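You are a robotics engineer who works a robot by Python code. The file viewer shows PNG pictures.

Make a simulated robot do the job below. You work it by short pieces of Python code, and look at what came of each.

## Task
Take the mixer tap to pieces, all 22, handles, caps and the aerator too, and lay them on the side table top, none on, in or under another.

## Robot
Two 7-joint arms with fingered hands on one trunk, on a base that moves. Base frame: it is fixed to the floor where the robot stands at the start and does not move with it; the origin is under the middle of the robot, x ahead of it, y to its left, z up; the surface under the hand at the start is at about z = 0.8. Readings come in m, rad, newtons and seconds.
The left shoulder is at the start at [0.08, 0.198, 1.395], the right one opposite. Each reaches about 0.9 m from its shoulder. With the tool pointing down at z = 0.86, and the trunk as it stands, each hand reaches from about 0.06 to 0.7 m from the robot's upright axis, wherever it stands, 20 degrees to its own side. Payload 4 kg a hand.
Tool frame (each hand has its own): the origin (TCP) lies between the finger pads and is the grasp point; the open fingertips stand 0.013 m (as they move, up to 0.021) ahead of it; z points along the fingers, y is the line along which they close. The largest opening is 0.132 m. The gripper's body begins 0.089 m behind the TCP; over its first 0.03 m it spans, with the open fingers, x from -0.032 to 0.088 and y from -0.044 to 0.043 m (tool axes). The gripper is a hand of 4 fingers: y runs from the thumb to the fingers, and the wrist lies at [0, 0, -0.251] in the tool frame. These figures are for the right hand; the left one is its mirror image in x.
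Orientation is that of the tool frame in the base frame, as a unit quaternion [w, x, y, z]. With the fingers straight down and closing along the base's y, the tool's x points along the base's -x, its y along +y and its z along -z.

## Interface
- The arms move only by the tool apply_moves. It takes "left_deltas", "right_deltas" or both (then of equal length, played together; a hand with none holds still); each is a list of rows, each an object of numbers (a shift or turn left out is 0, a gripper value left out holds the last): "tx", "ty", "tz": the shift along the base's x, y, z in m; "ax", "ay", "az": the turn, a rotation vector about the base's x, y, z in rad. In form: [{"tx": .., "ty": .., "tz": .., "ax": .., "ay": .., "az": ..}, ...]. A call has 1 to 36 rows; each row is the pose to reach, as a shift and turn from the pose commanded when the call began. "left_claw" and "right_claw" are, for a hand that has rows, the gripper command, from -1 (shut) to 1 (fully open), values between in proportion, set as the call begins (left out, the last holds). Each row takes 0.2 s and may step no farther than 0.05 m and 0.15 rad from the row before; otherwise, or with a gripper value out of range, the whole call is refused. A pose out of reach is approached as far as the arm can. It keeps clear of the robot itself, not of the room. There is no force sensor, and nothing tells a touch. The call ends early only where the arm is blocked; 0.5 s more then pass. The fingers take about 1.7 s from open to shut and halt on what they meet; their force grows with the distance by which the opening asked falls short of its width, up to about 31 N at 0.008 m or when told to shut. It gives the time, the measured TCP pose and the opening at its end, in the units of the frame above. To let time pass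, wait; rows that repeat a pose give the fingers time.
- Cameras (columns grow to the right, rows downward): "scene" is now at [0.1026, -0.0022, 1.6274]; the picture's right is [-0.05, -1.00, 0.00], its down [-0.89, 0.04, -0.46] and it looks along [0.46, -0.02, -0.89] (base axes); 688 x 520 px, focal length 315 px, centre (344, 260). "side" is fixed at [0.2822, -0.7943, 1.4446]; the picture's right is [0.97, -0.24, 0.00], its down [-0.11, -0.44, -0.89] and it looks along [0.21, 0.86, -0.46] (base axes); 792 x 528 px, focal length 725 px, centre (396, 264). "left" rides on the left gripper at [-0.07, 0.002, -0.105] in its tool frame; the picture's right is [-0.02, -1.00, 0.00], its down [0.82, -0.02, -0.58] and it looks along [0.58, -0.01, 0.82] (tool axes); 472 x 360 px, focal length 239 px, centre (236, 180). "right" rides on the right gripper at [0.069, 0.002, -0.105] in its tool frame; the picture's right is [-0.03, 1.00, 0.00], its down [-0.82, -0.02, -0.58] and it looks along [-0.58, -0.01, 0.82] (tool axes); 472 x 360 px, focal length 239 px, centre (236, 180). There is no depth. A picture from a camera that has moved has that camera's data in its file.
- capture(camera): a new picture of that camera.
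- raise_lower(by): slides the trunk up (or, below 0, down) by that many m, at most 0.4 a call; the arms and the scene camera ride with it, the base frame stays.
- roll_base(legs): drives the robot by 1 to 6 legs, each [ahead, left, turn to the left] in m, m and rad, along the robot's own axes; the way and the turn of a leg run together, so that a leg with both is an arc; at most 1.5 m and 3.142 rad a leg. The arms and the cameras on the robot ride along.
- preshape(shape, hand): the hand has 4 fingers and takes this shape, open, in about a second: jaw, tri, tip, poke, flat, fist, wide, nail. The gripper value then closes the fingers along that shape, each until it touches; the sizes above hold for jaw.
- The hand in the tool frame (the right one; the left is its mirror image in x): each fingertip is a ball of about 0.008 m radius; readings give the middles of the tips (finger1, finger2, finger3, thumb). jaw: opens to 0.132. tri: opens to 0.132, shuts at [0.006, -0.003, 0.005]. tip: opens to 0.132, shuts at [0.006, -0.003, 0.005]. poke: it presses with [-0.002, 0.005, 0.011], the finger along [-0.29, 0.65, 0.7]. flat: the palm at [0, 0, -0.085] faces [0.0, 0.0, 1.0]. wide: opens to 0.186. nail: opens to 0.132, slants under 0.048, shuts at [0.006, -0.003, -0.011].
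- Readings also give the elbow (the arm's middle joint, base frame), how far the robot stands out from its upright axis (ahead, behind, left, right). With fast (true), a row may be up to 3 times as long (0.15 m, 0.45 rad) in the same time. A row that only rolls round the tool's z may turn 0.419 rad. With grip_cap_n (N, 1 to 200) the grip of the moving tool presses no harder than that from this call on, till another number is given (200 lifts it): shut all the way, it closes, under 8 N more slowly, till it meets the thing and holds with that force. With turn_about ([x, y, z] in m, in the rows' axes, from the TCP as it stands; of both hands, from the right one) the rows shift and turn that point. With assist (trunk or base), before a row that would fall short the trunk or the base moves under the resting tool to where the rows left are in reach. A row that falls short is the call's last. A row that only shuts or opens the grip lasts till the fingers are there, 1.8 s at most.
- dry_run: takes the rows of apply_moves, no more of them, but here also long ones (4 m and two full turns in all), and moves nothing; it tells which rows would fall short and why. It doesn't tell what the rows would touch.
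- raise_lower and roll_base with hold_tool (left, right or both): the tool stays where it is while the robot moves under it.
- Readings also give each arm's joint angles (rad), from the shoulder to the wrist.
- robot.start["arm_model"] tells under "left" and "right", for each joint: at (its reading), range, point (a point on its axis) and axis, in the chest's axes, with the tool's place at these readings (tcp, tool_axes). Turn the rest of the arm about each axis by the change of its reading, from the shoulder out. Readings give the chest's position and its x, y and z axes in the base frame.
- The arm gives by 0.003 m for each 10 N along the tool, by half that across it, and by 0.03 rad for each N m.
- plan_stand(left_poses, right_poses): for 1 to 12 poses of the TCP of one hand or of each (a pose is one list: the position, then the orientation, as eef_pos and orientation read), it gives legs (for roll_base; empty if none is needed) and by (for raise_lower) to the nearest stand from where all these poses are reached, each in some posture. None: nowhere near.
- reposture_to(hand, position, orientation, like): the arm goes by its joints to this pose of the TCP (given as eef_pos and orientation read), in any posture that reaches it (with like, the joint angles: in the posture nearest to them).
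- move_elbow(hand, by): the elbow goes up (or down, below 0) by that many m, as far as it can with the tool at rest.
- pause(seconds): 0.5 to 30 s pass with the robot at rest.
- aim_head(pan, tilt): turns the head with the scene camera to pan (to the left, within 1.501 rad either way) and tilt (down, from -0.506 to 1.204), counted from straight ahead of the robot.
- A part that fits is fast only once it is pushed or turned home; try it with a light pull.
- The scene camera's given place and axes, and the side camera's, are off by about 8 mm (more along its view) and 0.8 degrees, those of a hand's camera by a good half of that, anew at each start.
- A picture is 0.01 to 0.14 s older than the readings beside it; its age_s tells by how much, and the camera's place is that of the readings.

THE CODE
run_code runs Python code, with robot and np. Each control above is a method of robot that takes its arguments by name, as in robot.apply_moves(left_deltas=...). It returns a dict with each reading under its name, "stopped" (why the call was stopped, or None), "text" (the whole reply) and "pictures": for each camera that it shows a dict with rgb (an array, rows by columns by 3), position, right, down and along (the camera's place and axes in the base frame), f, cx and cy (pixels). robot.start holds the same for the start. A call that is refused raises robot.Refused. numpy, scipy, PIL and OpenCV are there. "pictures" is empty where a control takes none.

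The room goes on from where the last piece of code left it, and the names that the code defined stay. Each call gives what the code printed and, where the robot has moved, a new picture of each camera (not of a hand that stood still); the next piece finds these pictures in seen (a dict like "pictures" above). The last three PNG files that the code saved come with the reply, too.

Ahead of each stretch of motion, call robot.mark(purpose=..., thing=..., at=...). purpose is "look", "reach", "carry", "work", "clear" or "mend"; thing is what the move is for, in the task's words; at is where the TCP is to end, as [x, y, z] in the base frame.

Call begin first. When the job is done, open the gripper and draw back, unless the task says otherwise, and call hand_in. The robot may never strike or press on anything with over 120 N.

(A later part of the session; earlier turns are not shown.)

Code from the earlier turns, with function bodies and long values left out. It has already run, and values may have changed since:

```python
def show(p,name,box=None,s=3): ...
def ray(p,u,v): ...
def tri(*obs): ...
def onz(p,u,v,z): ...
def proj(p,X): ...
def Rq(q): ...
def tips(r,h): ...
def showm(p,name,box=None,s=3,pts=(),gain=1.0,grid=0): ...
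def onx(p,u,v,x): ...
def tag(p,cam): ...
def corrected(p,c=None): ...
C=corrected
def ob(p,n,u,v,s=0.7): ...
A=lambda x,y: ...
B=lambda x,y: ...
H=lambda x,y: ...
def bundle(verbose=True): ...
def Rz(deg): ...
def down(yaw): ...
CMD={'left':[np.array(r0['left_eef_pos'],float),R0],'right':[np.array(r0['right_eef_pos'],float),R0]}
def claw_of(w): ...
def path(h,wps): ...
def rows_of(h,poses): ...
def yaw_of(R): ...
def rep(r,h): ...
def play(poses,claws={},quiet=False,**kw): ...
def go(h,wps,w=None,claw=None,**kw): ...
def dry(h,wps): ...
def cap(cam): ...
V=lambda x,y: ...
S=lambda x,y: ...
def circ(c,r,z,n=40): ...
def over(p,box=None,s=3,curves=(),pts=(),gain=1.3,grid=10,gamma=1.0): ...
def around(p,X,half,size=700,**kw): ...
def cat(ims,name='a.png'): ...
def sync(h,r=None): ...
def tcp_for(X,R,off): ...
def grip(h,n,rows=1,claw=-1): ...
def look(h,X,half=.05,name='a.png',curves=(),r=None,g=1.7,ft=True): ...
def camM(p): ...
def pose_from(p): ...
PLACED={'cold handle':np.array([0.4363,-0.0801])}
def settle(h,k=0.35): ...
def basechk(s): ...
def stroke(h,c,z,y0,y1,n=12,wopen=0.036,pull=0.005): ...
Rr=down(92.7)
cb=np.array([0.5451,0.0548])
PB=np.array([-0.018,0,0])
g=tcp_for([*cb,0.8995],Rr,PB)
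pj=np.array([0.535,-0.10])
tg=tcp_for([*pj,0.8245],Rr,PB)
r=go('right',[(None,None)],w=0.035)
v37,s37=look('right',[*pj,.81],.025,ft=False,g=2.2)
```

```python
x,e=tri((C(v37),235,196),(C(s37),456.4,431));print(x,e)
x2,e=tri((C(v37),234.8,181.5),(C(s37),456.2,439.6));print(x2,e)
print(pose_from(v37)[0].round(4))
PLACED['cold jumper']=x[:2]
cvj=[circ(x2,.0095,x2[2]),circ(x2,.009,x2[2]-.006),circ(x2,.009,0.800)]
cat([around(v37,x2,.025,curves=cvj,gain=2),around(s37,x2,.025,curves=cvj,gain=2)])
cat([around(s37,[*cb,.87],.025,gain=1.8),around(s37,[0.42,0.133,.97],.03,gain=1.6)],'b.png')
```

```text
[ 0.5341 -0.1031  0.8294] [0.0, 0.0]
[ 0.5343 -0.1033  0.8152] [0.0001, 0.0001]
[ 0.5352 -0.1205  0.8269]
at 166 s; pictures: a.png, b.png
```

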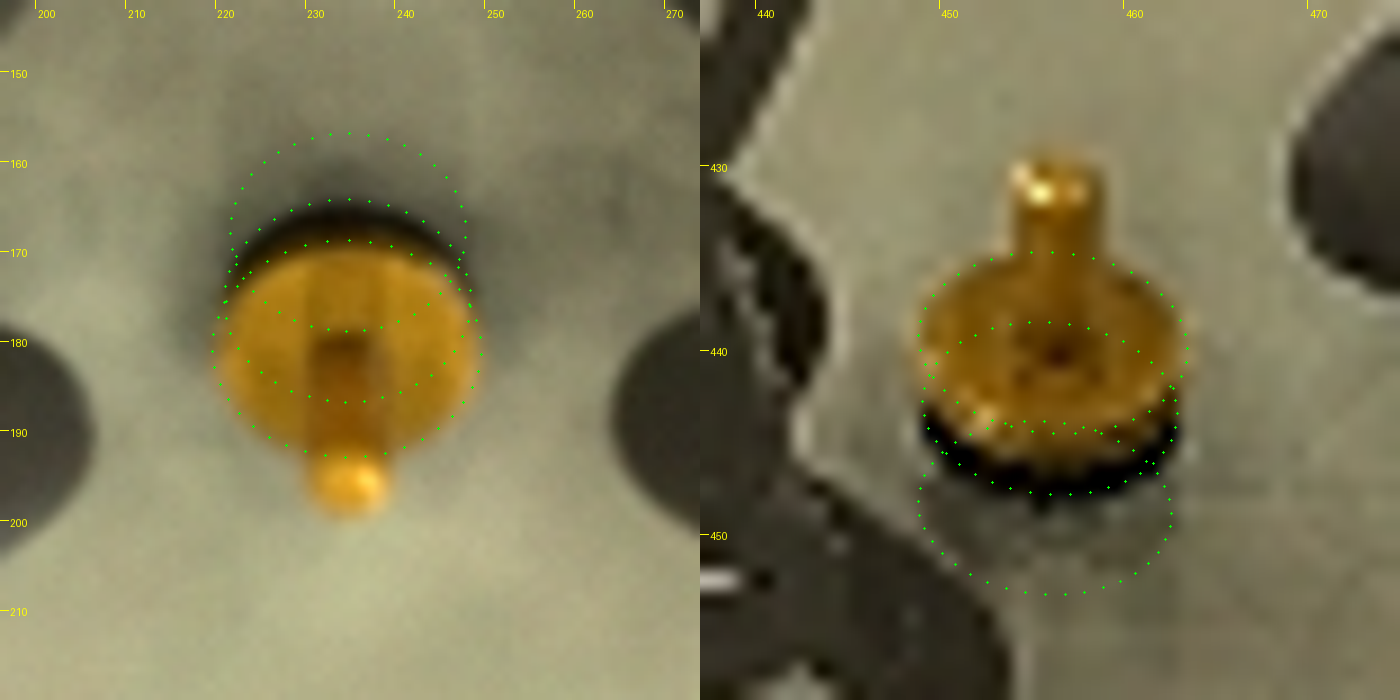

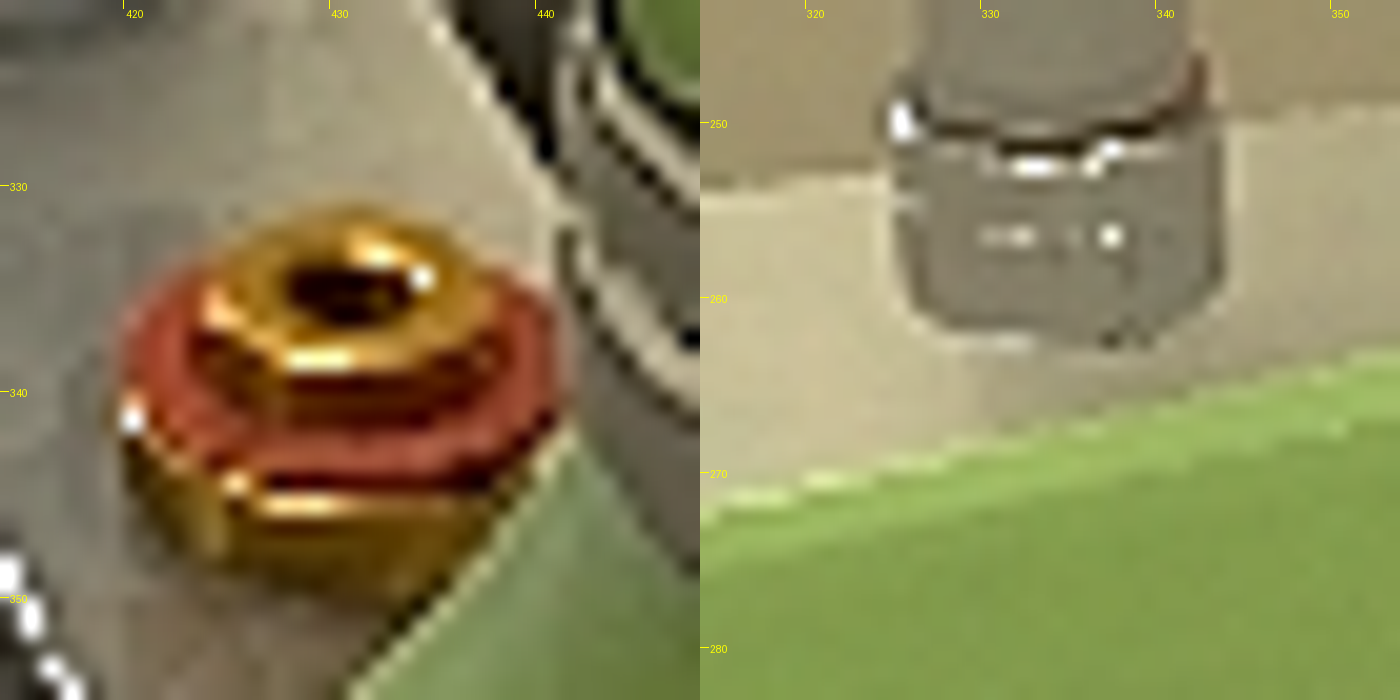

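```python
settle('right',0.3)
g=tcp_for([*cb,0.8765],Rr,PB)
robot.mark(purpose="reach",thing="cold fibre washer",at=list(g))
r=go('right',[(tg+[0,0,.035],None,0.018),([0.54,-0.05,0.905],None,0.04),(g+[0,-0.005,.024],None,0.035),(g+[0,0,.012],None,0.012)],w=0.036)
cv=[circ(cb,.0158,.860),circ(cb,.0155,.870),circ(cb,.010,.876)]
v38,s38=look('right',[*cb,.875],.03,curves=cv)
cat([around(v38,[*cb,.872],.022,gain=1.8)],'b.png')
print(pose_from(v38)[0].round(4),g,r['right_fingertips'])
```

```text
t168.3 right pos [0.5441 0.0367 0.8891] err(mm) [-1.8 -0.1  0.6] rot err(deg) [ 0.1 -0.1 -0.4] yaw 92.3 w 0.0358 j7 -0.269 stop None
[0.5456 0.0368 0.888 ] [0.54594792 0.03681998 0.8765    ] [[0.0177, 0.0258, 0.0047], [-0.0183, 0.0251, 0.0042], [-0.0183, -0.0254, 0.0052], [0.0179, -0.0259, 0.0046]]
at 168 s; pictures: scene, right, side, a.png, b.png
```

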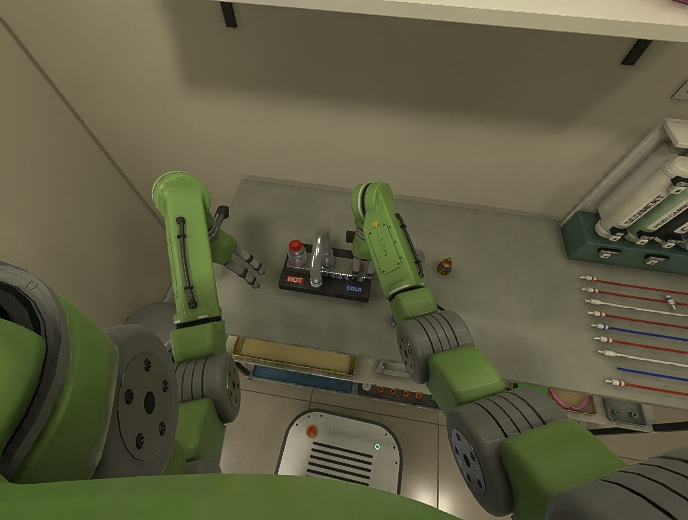

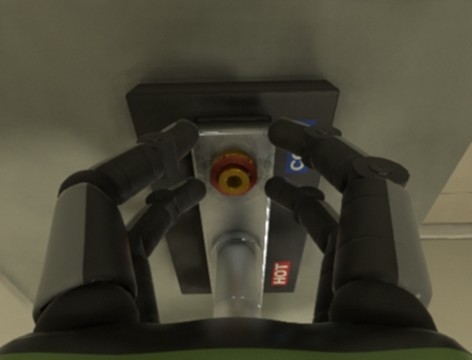

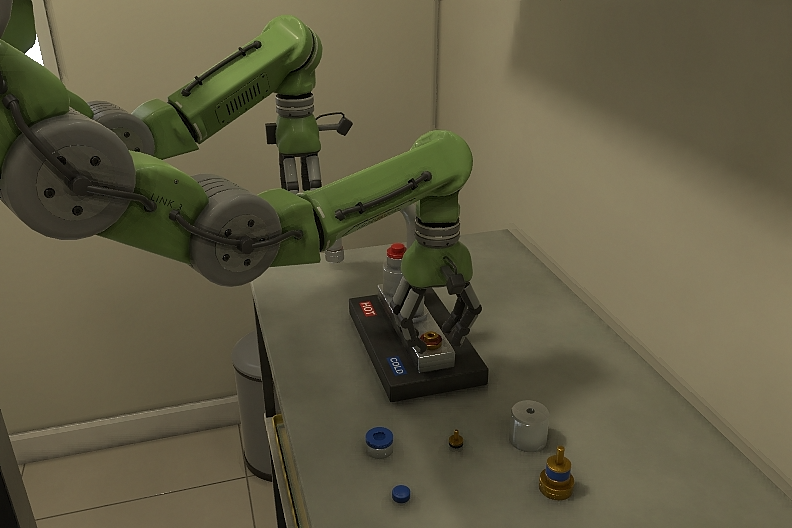

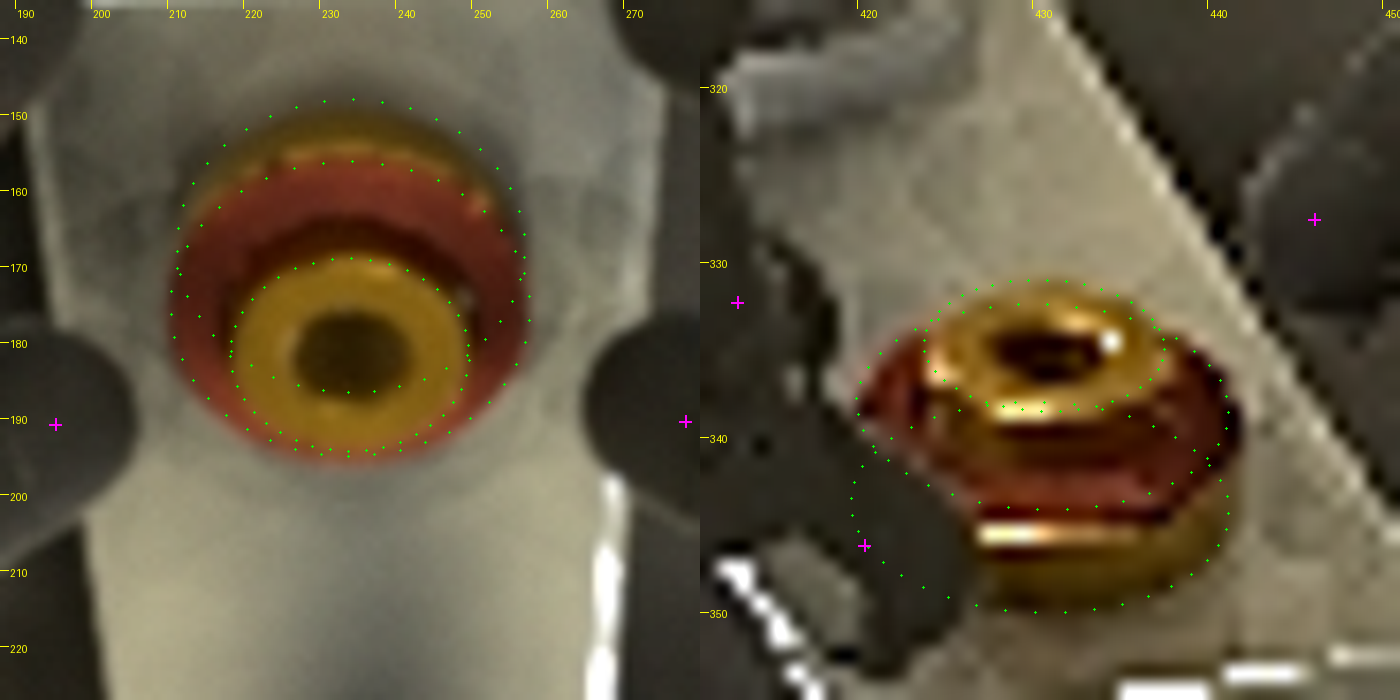

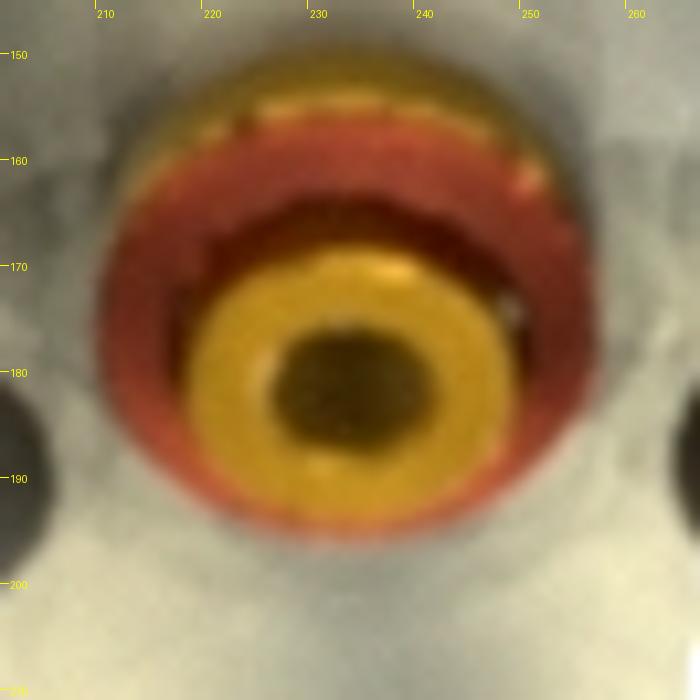

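```python
r=go('right',[(g+[0.0003,0.0003,-0.0003],None,0.004)])
r=grip('right',4,rows=1)
v39,s39=look('right',[*cb,.875],.03,name='b.png')
print(pose_from(v39)[0].round(4))
```

```text
t169.4 right pos [0.5458 0.0386 0.8758] err(mm) [-0.4  1.5 -0.4] rot err(deg) [ 0.1  0.1 -0.3] yaw 92.4 w 0.0358 j7 -0.239 stop None
t174.6 right pos [0.5459 0.0388 0.8762] err(mm) [-0.3  1.7  0. ] rot err(deg) [ 0.1 -0.1 -0.4] yaw 92.3 w 0.005 j7 -0.239 stop None
[[0.0175, 0.007, 0.0052], [-0.0184, 0.0223, 0.0052], [-0.0175, -0.0213, 0.0047], [0.018, -0.0051, 0.0065]]
[0.5457 0.037  0.8755]
at 175 s; pictures: scene, right, side, b.png
```

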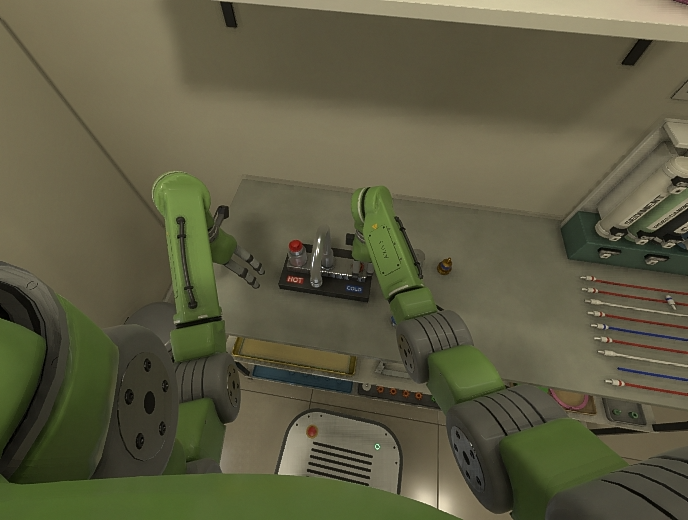

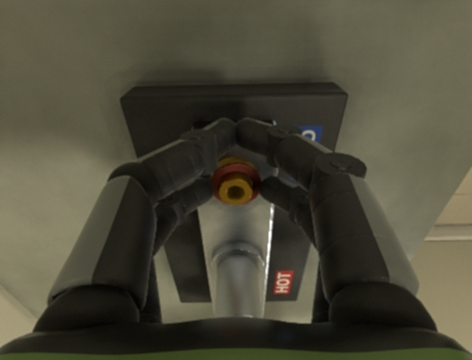

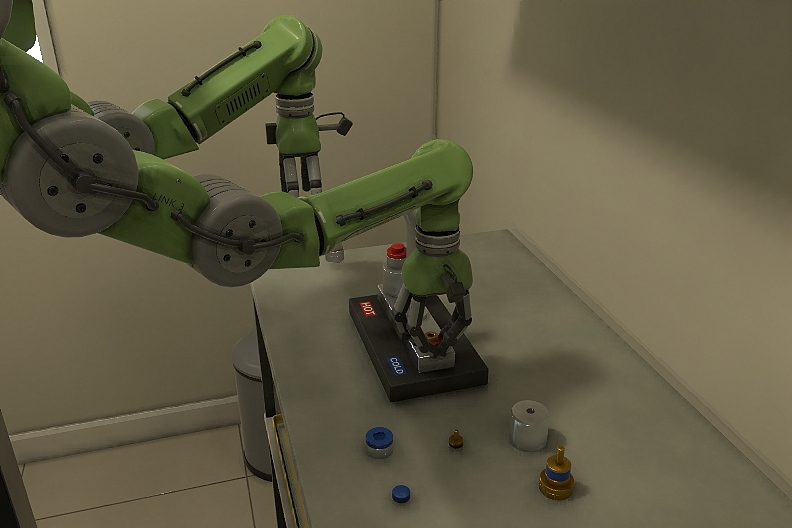

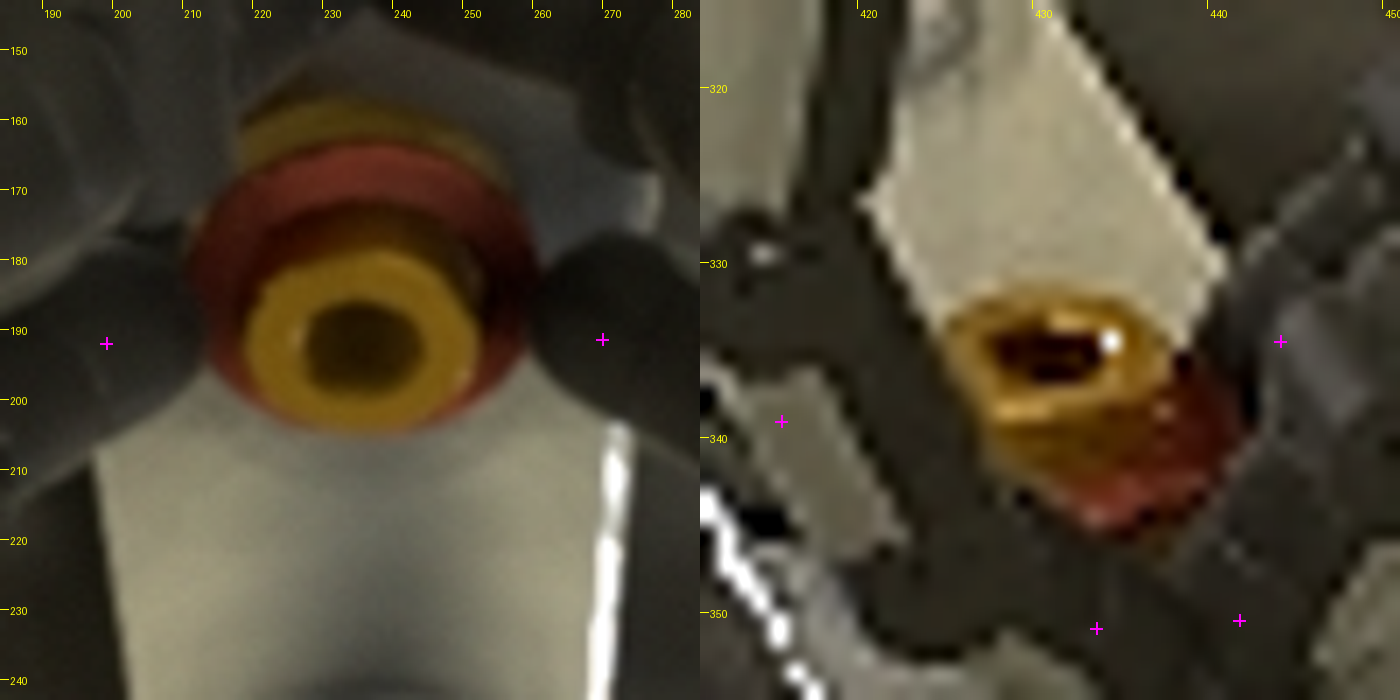

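```python
robot.mark(purpose="carry",thing="cold fibre washer",at=list(g+[0,0,.016]))
r=go('right',[(g+[0.0003,0.0003,.004],None,0.002),(g+[0.0003,0.0003,.016],None,0.004)])
print(r['right_fingertips'])
v40,s40=look('right',[*cb,.88],.03,ft=False)
```

```text
t176.1 right pos [0.5453 0.0367 0.892 ] err(mm) [-0.9 -0.4 -0.5] rot err(deg) [ 0.2 -0.1 -0.4] yaw 92.3 w 0.005 j7 -0.278 stop None
[[0.0175, 0.007, 0.0052], [-0.0184, 0.0223, 0.0052], [-0.0175, -0.0213, 0.0047], [0.018, -0.0051, 0.0065]]
at 176 s; pictures: scene, right, side, a.png
```

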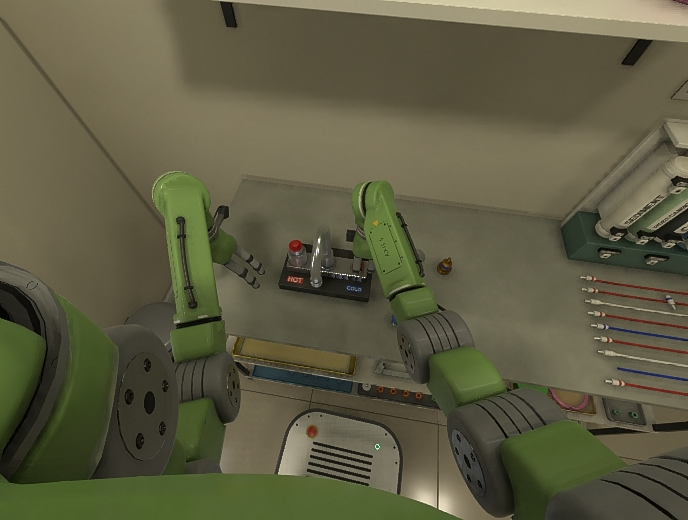

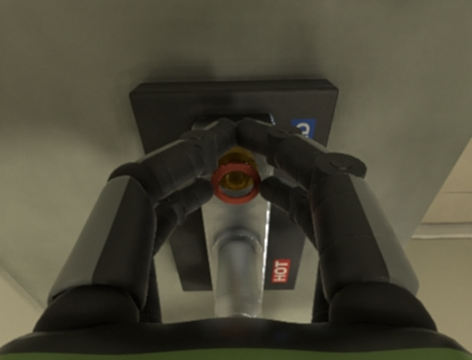

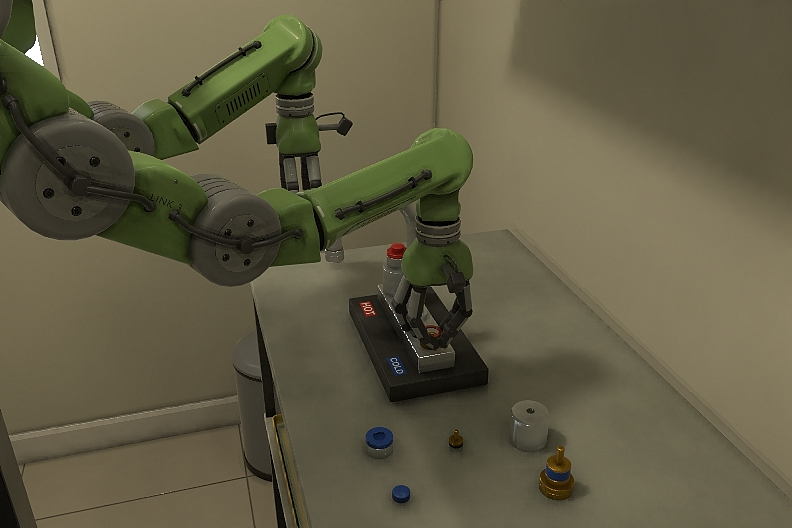

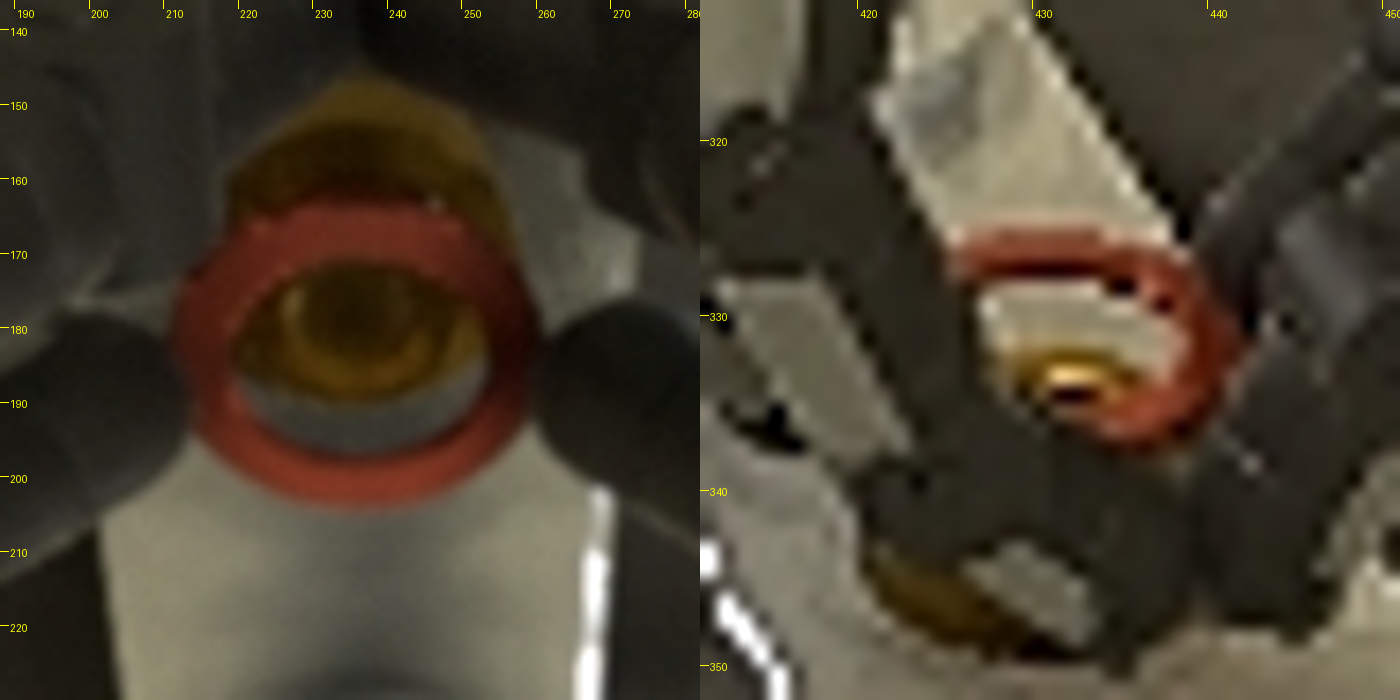

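```python
pw=np.array([0.535,-0.19])
tg=tcp_for([*pw,0.817],Rr,PB)
robot.mark(purpose="carry",thing="cold fibre washer",at=list(tg))
r=go('right',[([g[0],0.01,0.897],None,0.018),([0.538,-0.13,0.885],None,0.036),(tg+[0,0.005,.035],None,0.03),(tg+[0,0,.012],None,0.014),(tg,None,0.006)])
robot.mark(purpose="clear",thing="cold fibre washer",at=list(tg+[0,0,.03]))
r=go('right',[(None,None)],w=0.042,grip_cap_n=10)
v41,s41=look('right',[*pw,.80],.04,ft=False)
PLACED['cold fibre washer']=pw
cat([around(s41,[*cb,.87],.022,gain=1.8),around(cap('scene'),[*cb,.87],.025,gain=1.8)],'b.png')
```

```text
t179.2 right pos [ 0.5366 -0.2097  0.8173] err(mm) [ 0.8 -1.7  0.3] rot err(deg) [ 0.2  0.  -0.4] yaw 92.3 w 0.0002 j7 -0.688 stop None
t180.4 right pos [ 0.5373 -0.21    0.8172] err(mm) [ 1.5 -2.   0.2] rot err(deg) [ 0.3  0.  -0.2] yaw 92.5 w 0.0415 j7 -0.686 stop None
at 180 s; pictures: scene, right, side, a.png, b.png
```

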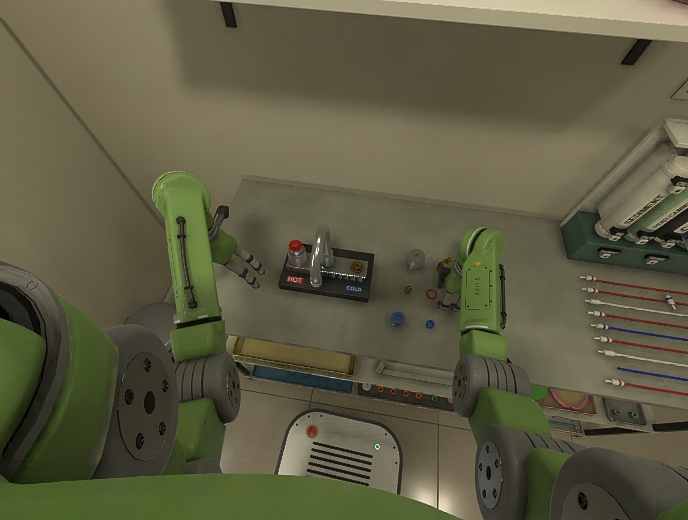

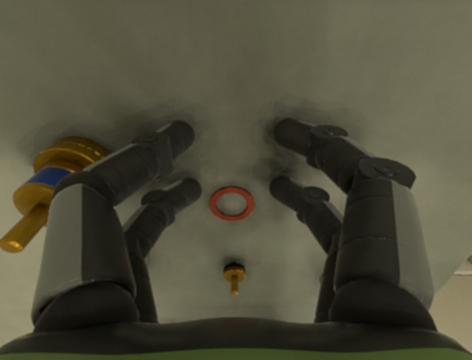

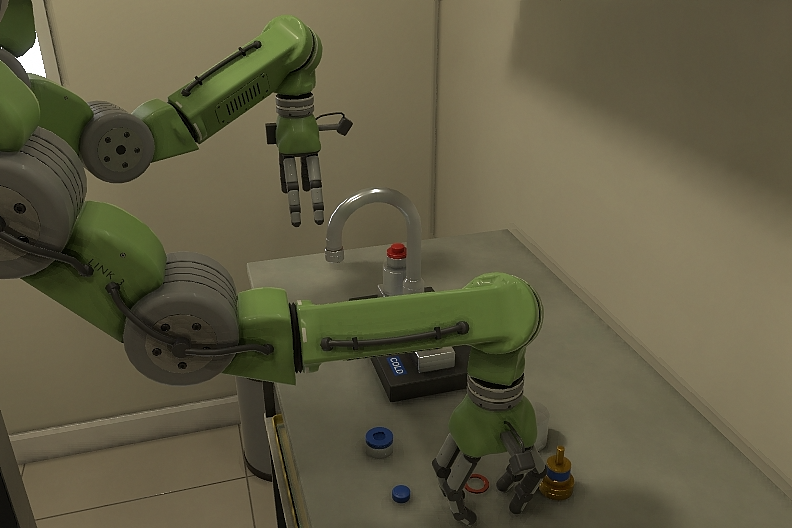

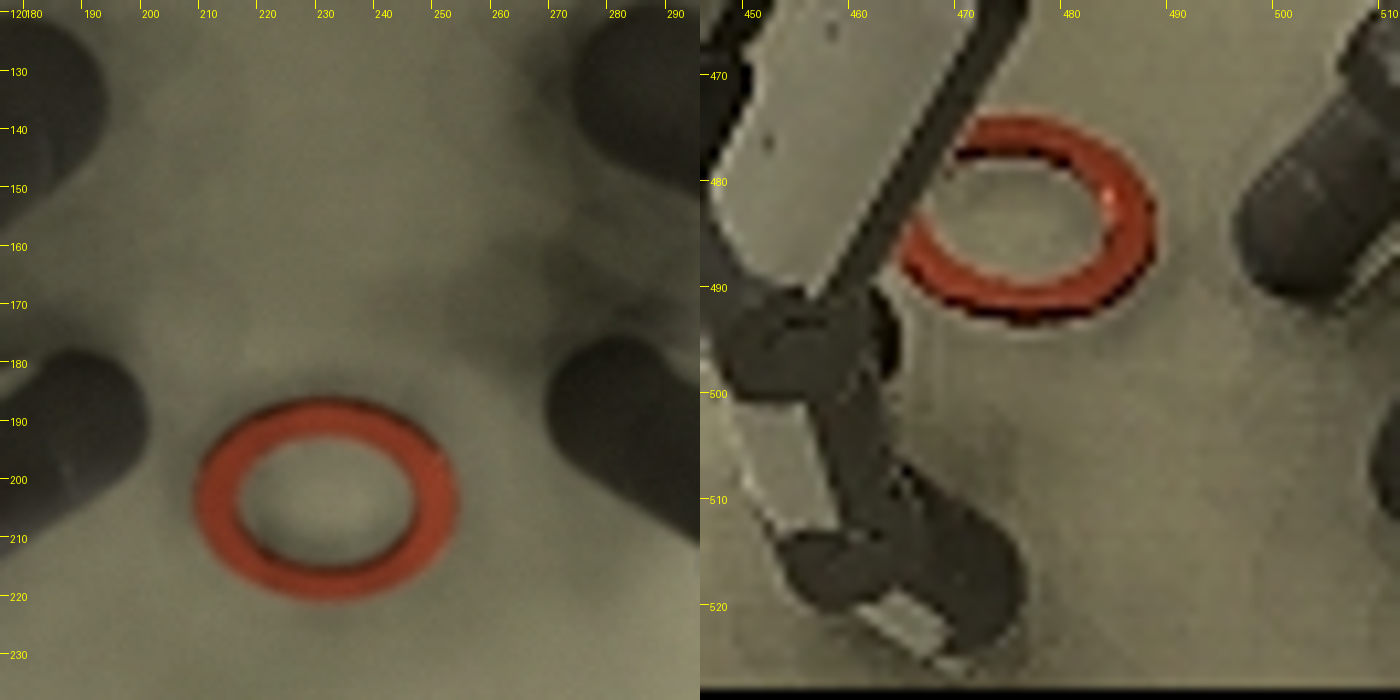

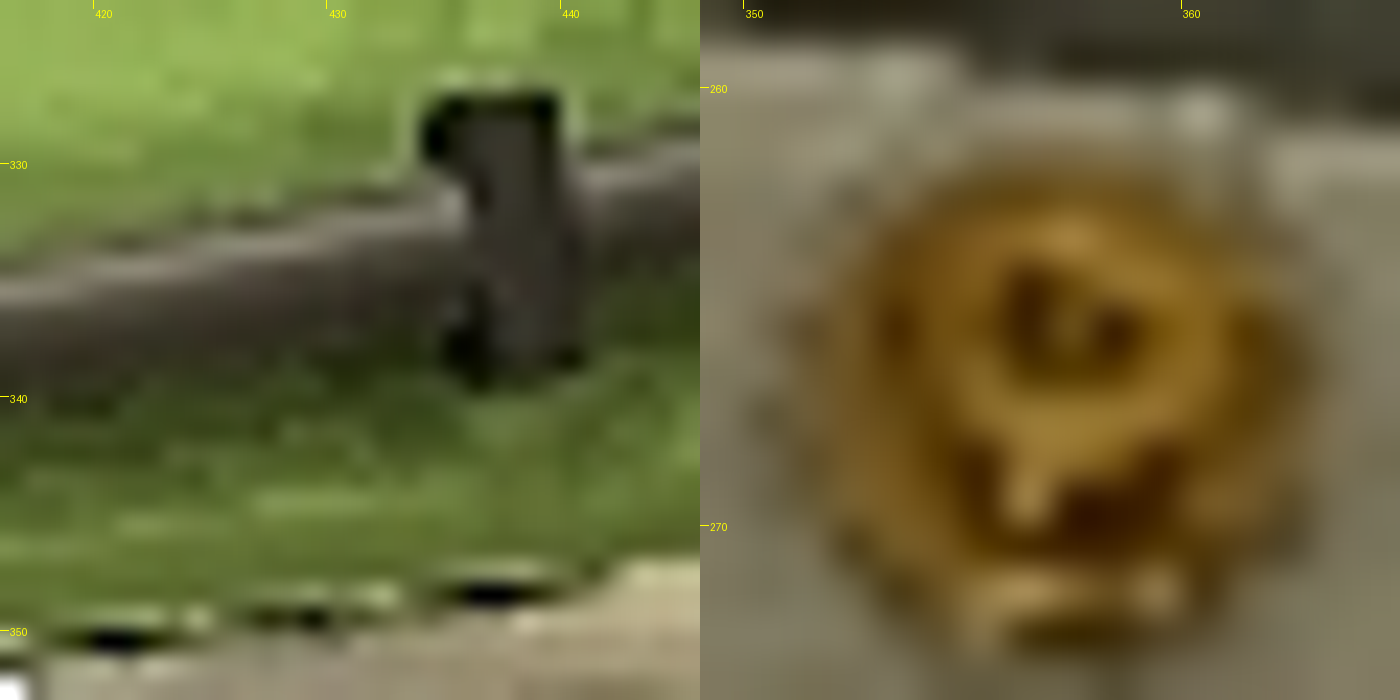

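```python
x=onz(C(v41),232,203.5,0.802);print(x);PLACED['cold fibre washer']=x[:2]
g=tcp_for([*cb,0.882],Rr,PB)
robot.mark(purpose="reach",thing="cold seat",at=list(g))
r=go('right',[(tg+[0,0,.035],None,0.018),([0.538,-0.14,0.895],None,0.04),([0.545,-0.015,0.90],None,0.042)],w=0.032)
v42=cap('right');s42=cap('side')
cat([around(v42,[*cb,.87],.024,gain=1.8),around(s42,[*cb,.87],.024,gain=1.8),],'a.png')
cat([over(v41,(205,250,265,310),11,gain=2.2)],'b.png')
```

```text
[ 0.5377 -0.1693  0.802 ]
t182.6 right pos [ 0.5442 -0.0161  0.8994] err(mm) [-0.8 -1.1 -0.6] rot err(deg) [ 0.  -0.2 -0.4] yaw 92.3 w 0.0309 j7 -0.428 stop None
at 183 s; pictures: scene, right, side, a.png, b.png
```

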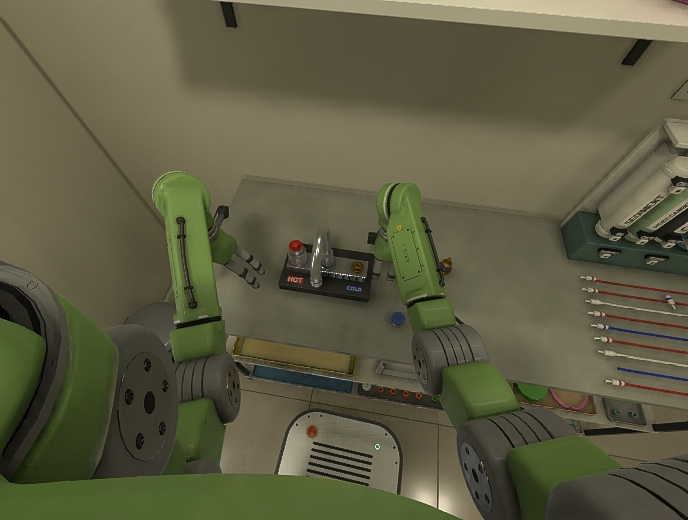

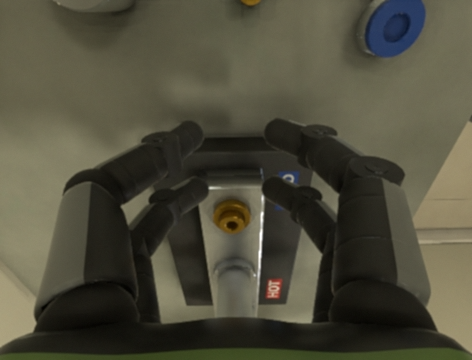

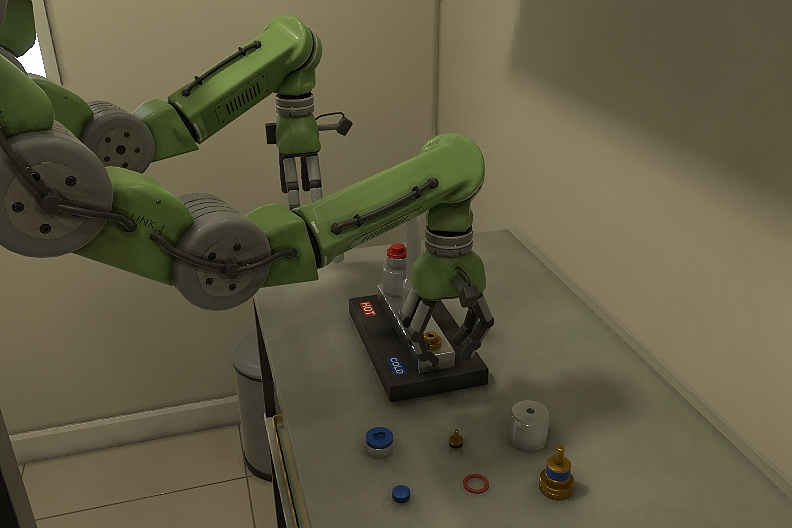

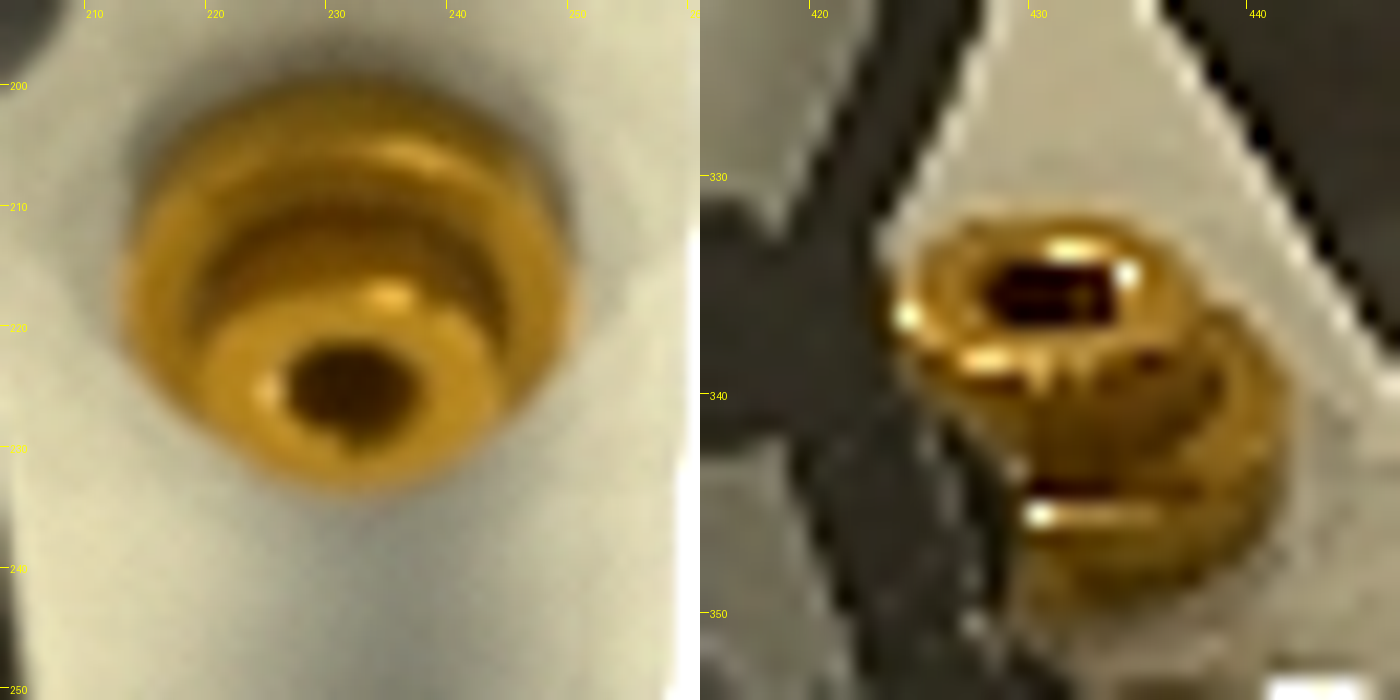

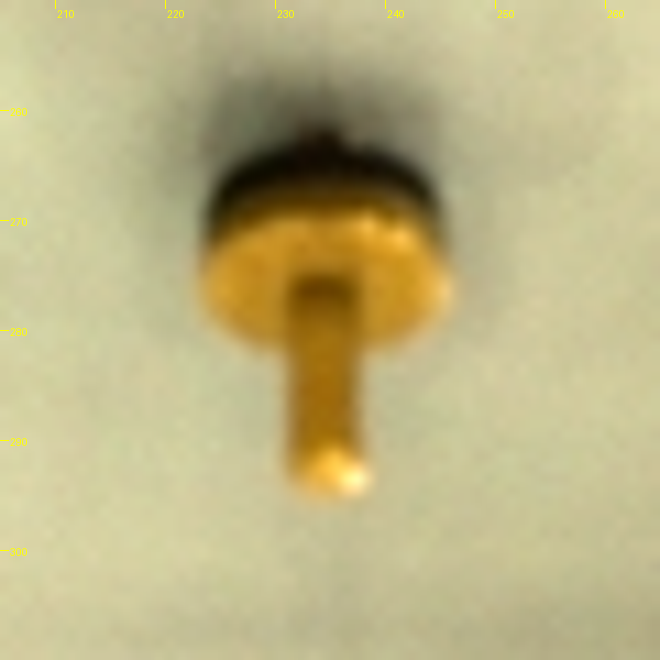

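```python
g=tcp_for([cb[0],cb[1]-0.001,0.8812],Rr,PB)
r=go('right',[(g+[0,-0.004,.016],None,0.025),(g+[0,0,.008],None,0.009),(g,None,0.004)])
r=grip('right',9,rows=1)
v43,s43=look('right',[*cb,.875],.03,name='b.png')
robot.mark(purpose="work",thing="cold seat",at=list(g+[0,0,.006]))
r=go('right',[(g+[0,0,.005],None,0.0025)])
print(r['right_fingertips'])
v44,s44=look('right',[*cb,.875],.03,ft=False)
```

```text
t184.1 right pos [0.5464 0.0363 0.8819] err(mm) [0.5 0.5 0.7] rot err(deg) [ 0.2  0.  -0.4] yaw 92.3 w 0.0309 j7 -0.255 stop None
t185.8 right pos [0.5466 0.0361 0.882 ] err(mm) [0.7 0.3 0.8] rot err(deg) [ 0.1 -0.1 -0.4] yaw 92.3 w 0.0042 j7 -0.255 stop None
[[0.0175, 0.0068, 0.0032], [-0.0182, 0.0159, 0.006], [-0.0176, -0.0182, 0.0061], [0.018, -0.0049, 0.0048]]
t186.6 right pos [0.5451 0.0347 0.8861] err(mm) [-0.8 -1.1 -0.1] rot err(deg) [ 0.1 -0.1 -0.4] yaw 92.3 w 0.0046 j7 -0.267 stop None
[[0.0175, 0.0068, 0.0032], [-0.0178, 0.0159, 0.0056], [-0.0184, -0.0156, 0.0051], [0.0181, -0.0047, 0.0043]]
at 187 s; pictures: scene, right, side, b.png, a.png
```

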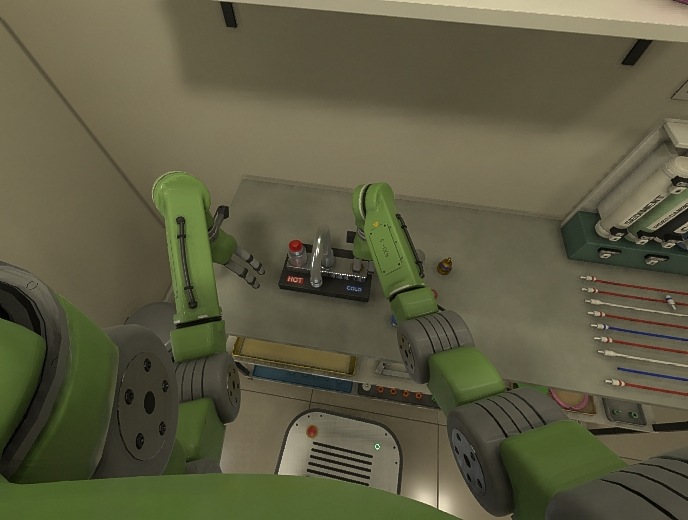

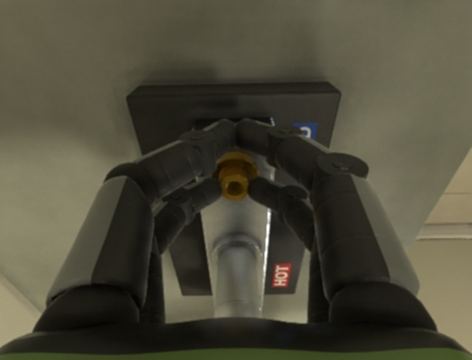

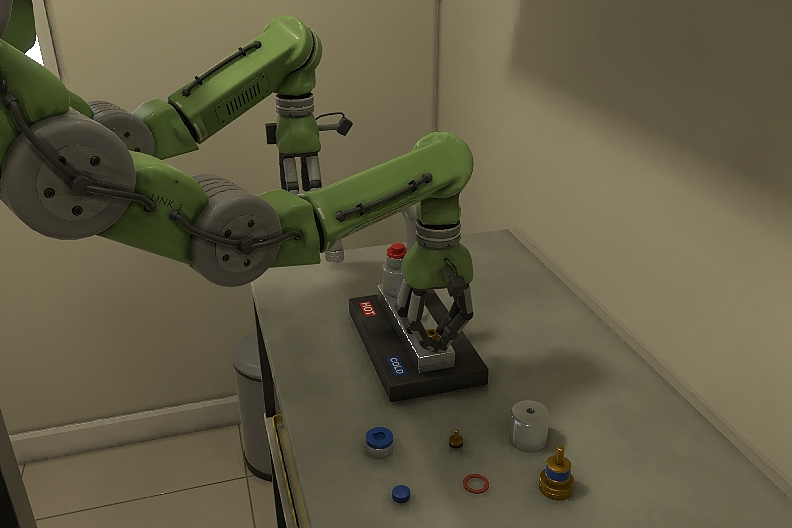

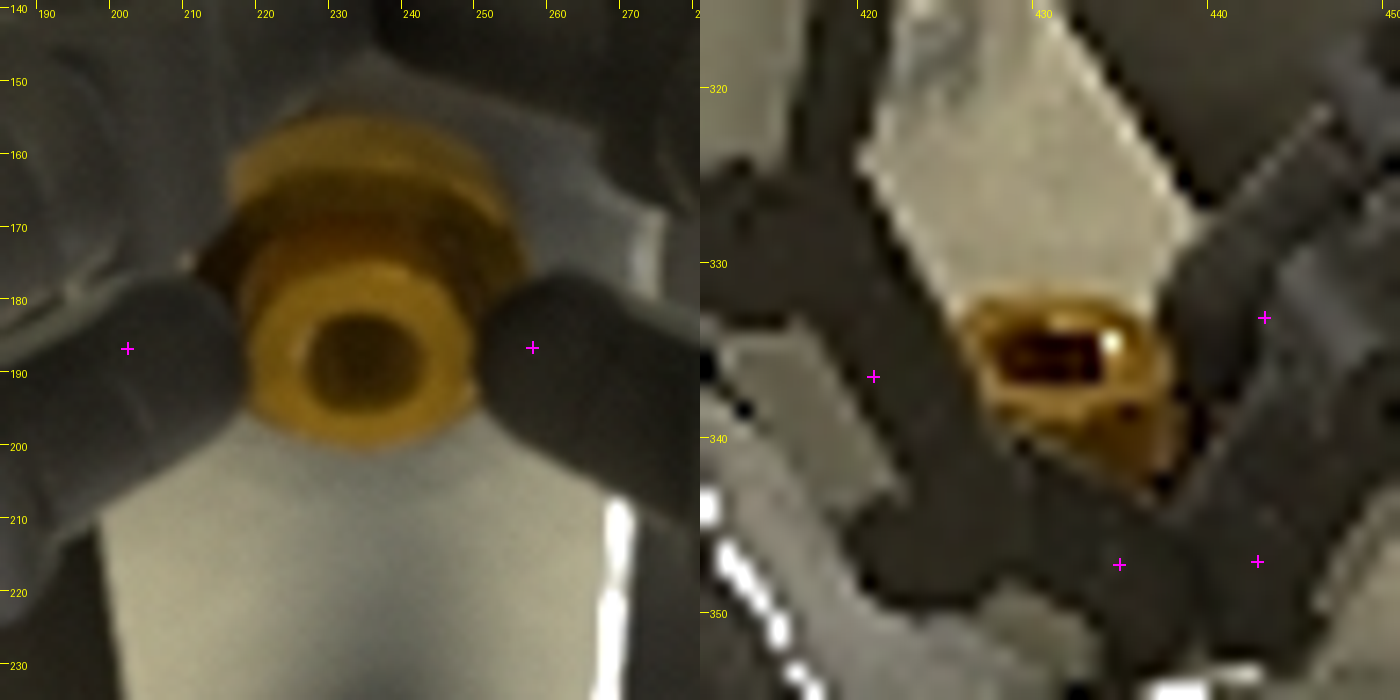

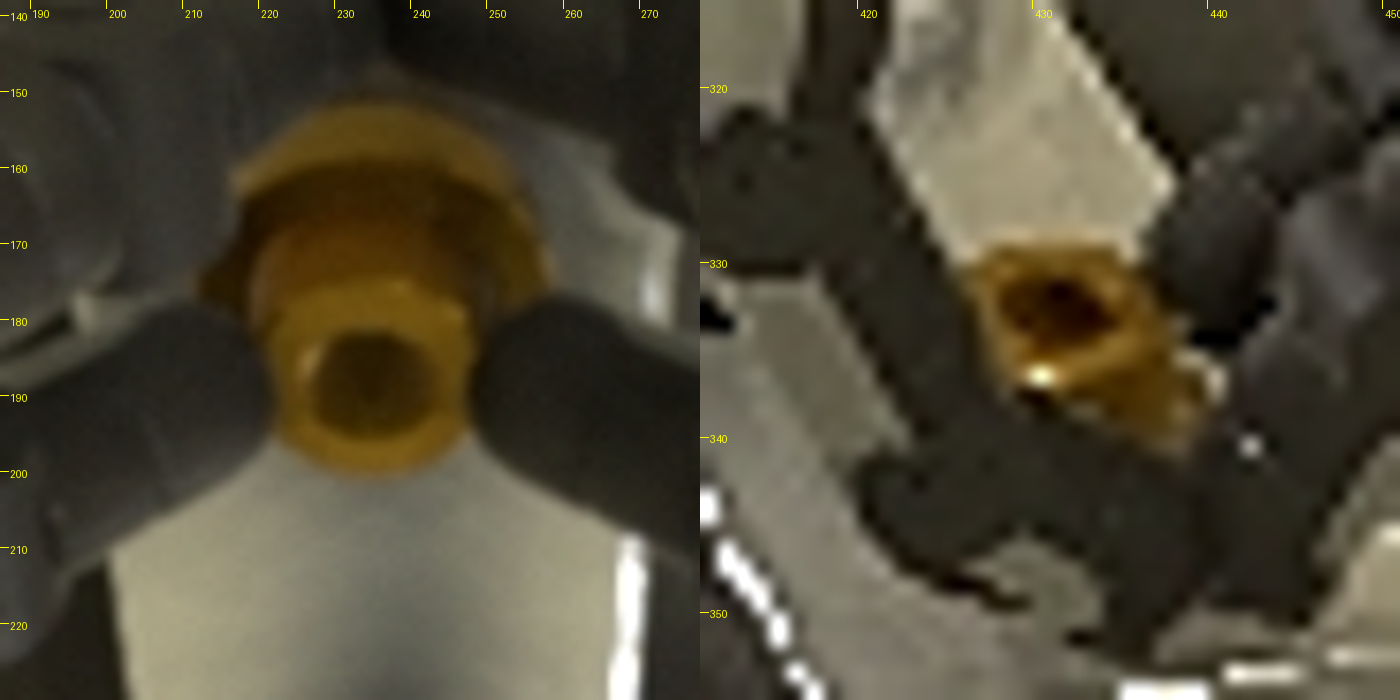

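```python
robot.mark(purpose="carry",thing="cold seat",at=list(g+[0,0,.035]))
r=go('right',[(g+[0,0,.02],None,0.005),(g+[0,0,.036],None,0.008)],claw=-1,grip_cap_n=6)
print(r['right_fingertips'])
v45,s45=look('right',[*cb,.89],.04,ft=False)
```

```text
t188.3 right pos [0.5445 0.0356 0.9169] err(mm) [-1.4 -0.2 -0.3] rot err(deg) [ 0.3 -0.2 -0.4] yaw 92.3 w 0.0038 j7 -0.34 stop None
[[0.018, 0.0059, 0.0043], [-0.0178, 0.0159, 0.0056], [-0.0184, -0.0156, 0.0051], [0.0186, -0.0053, 0.0041]]
at 188 s; pictures: scene, right, side, a.png
```

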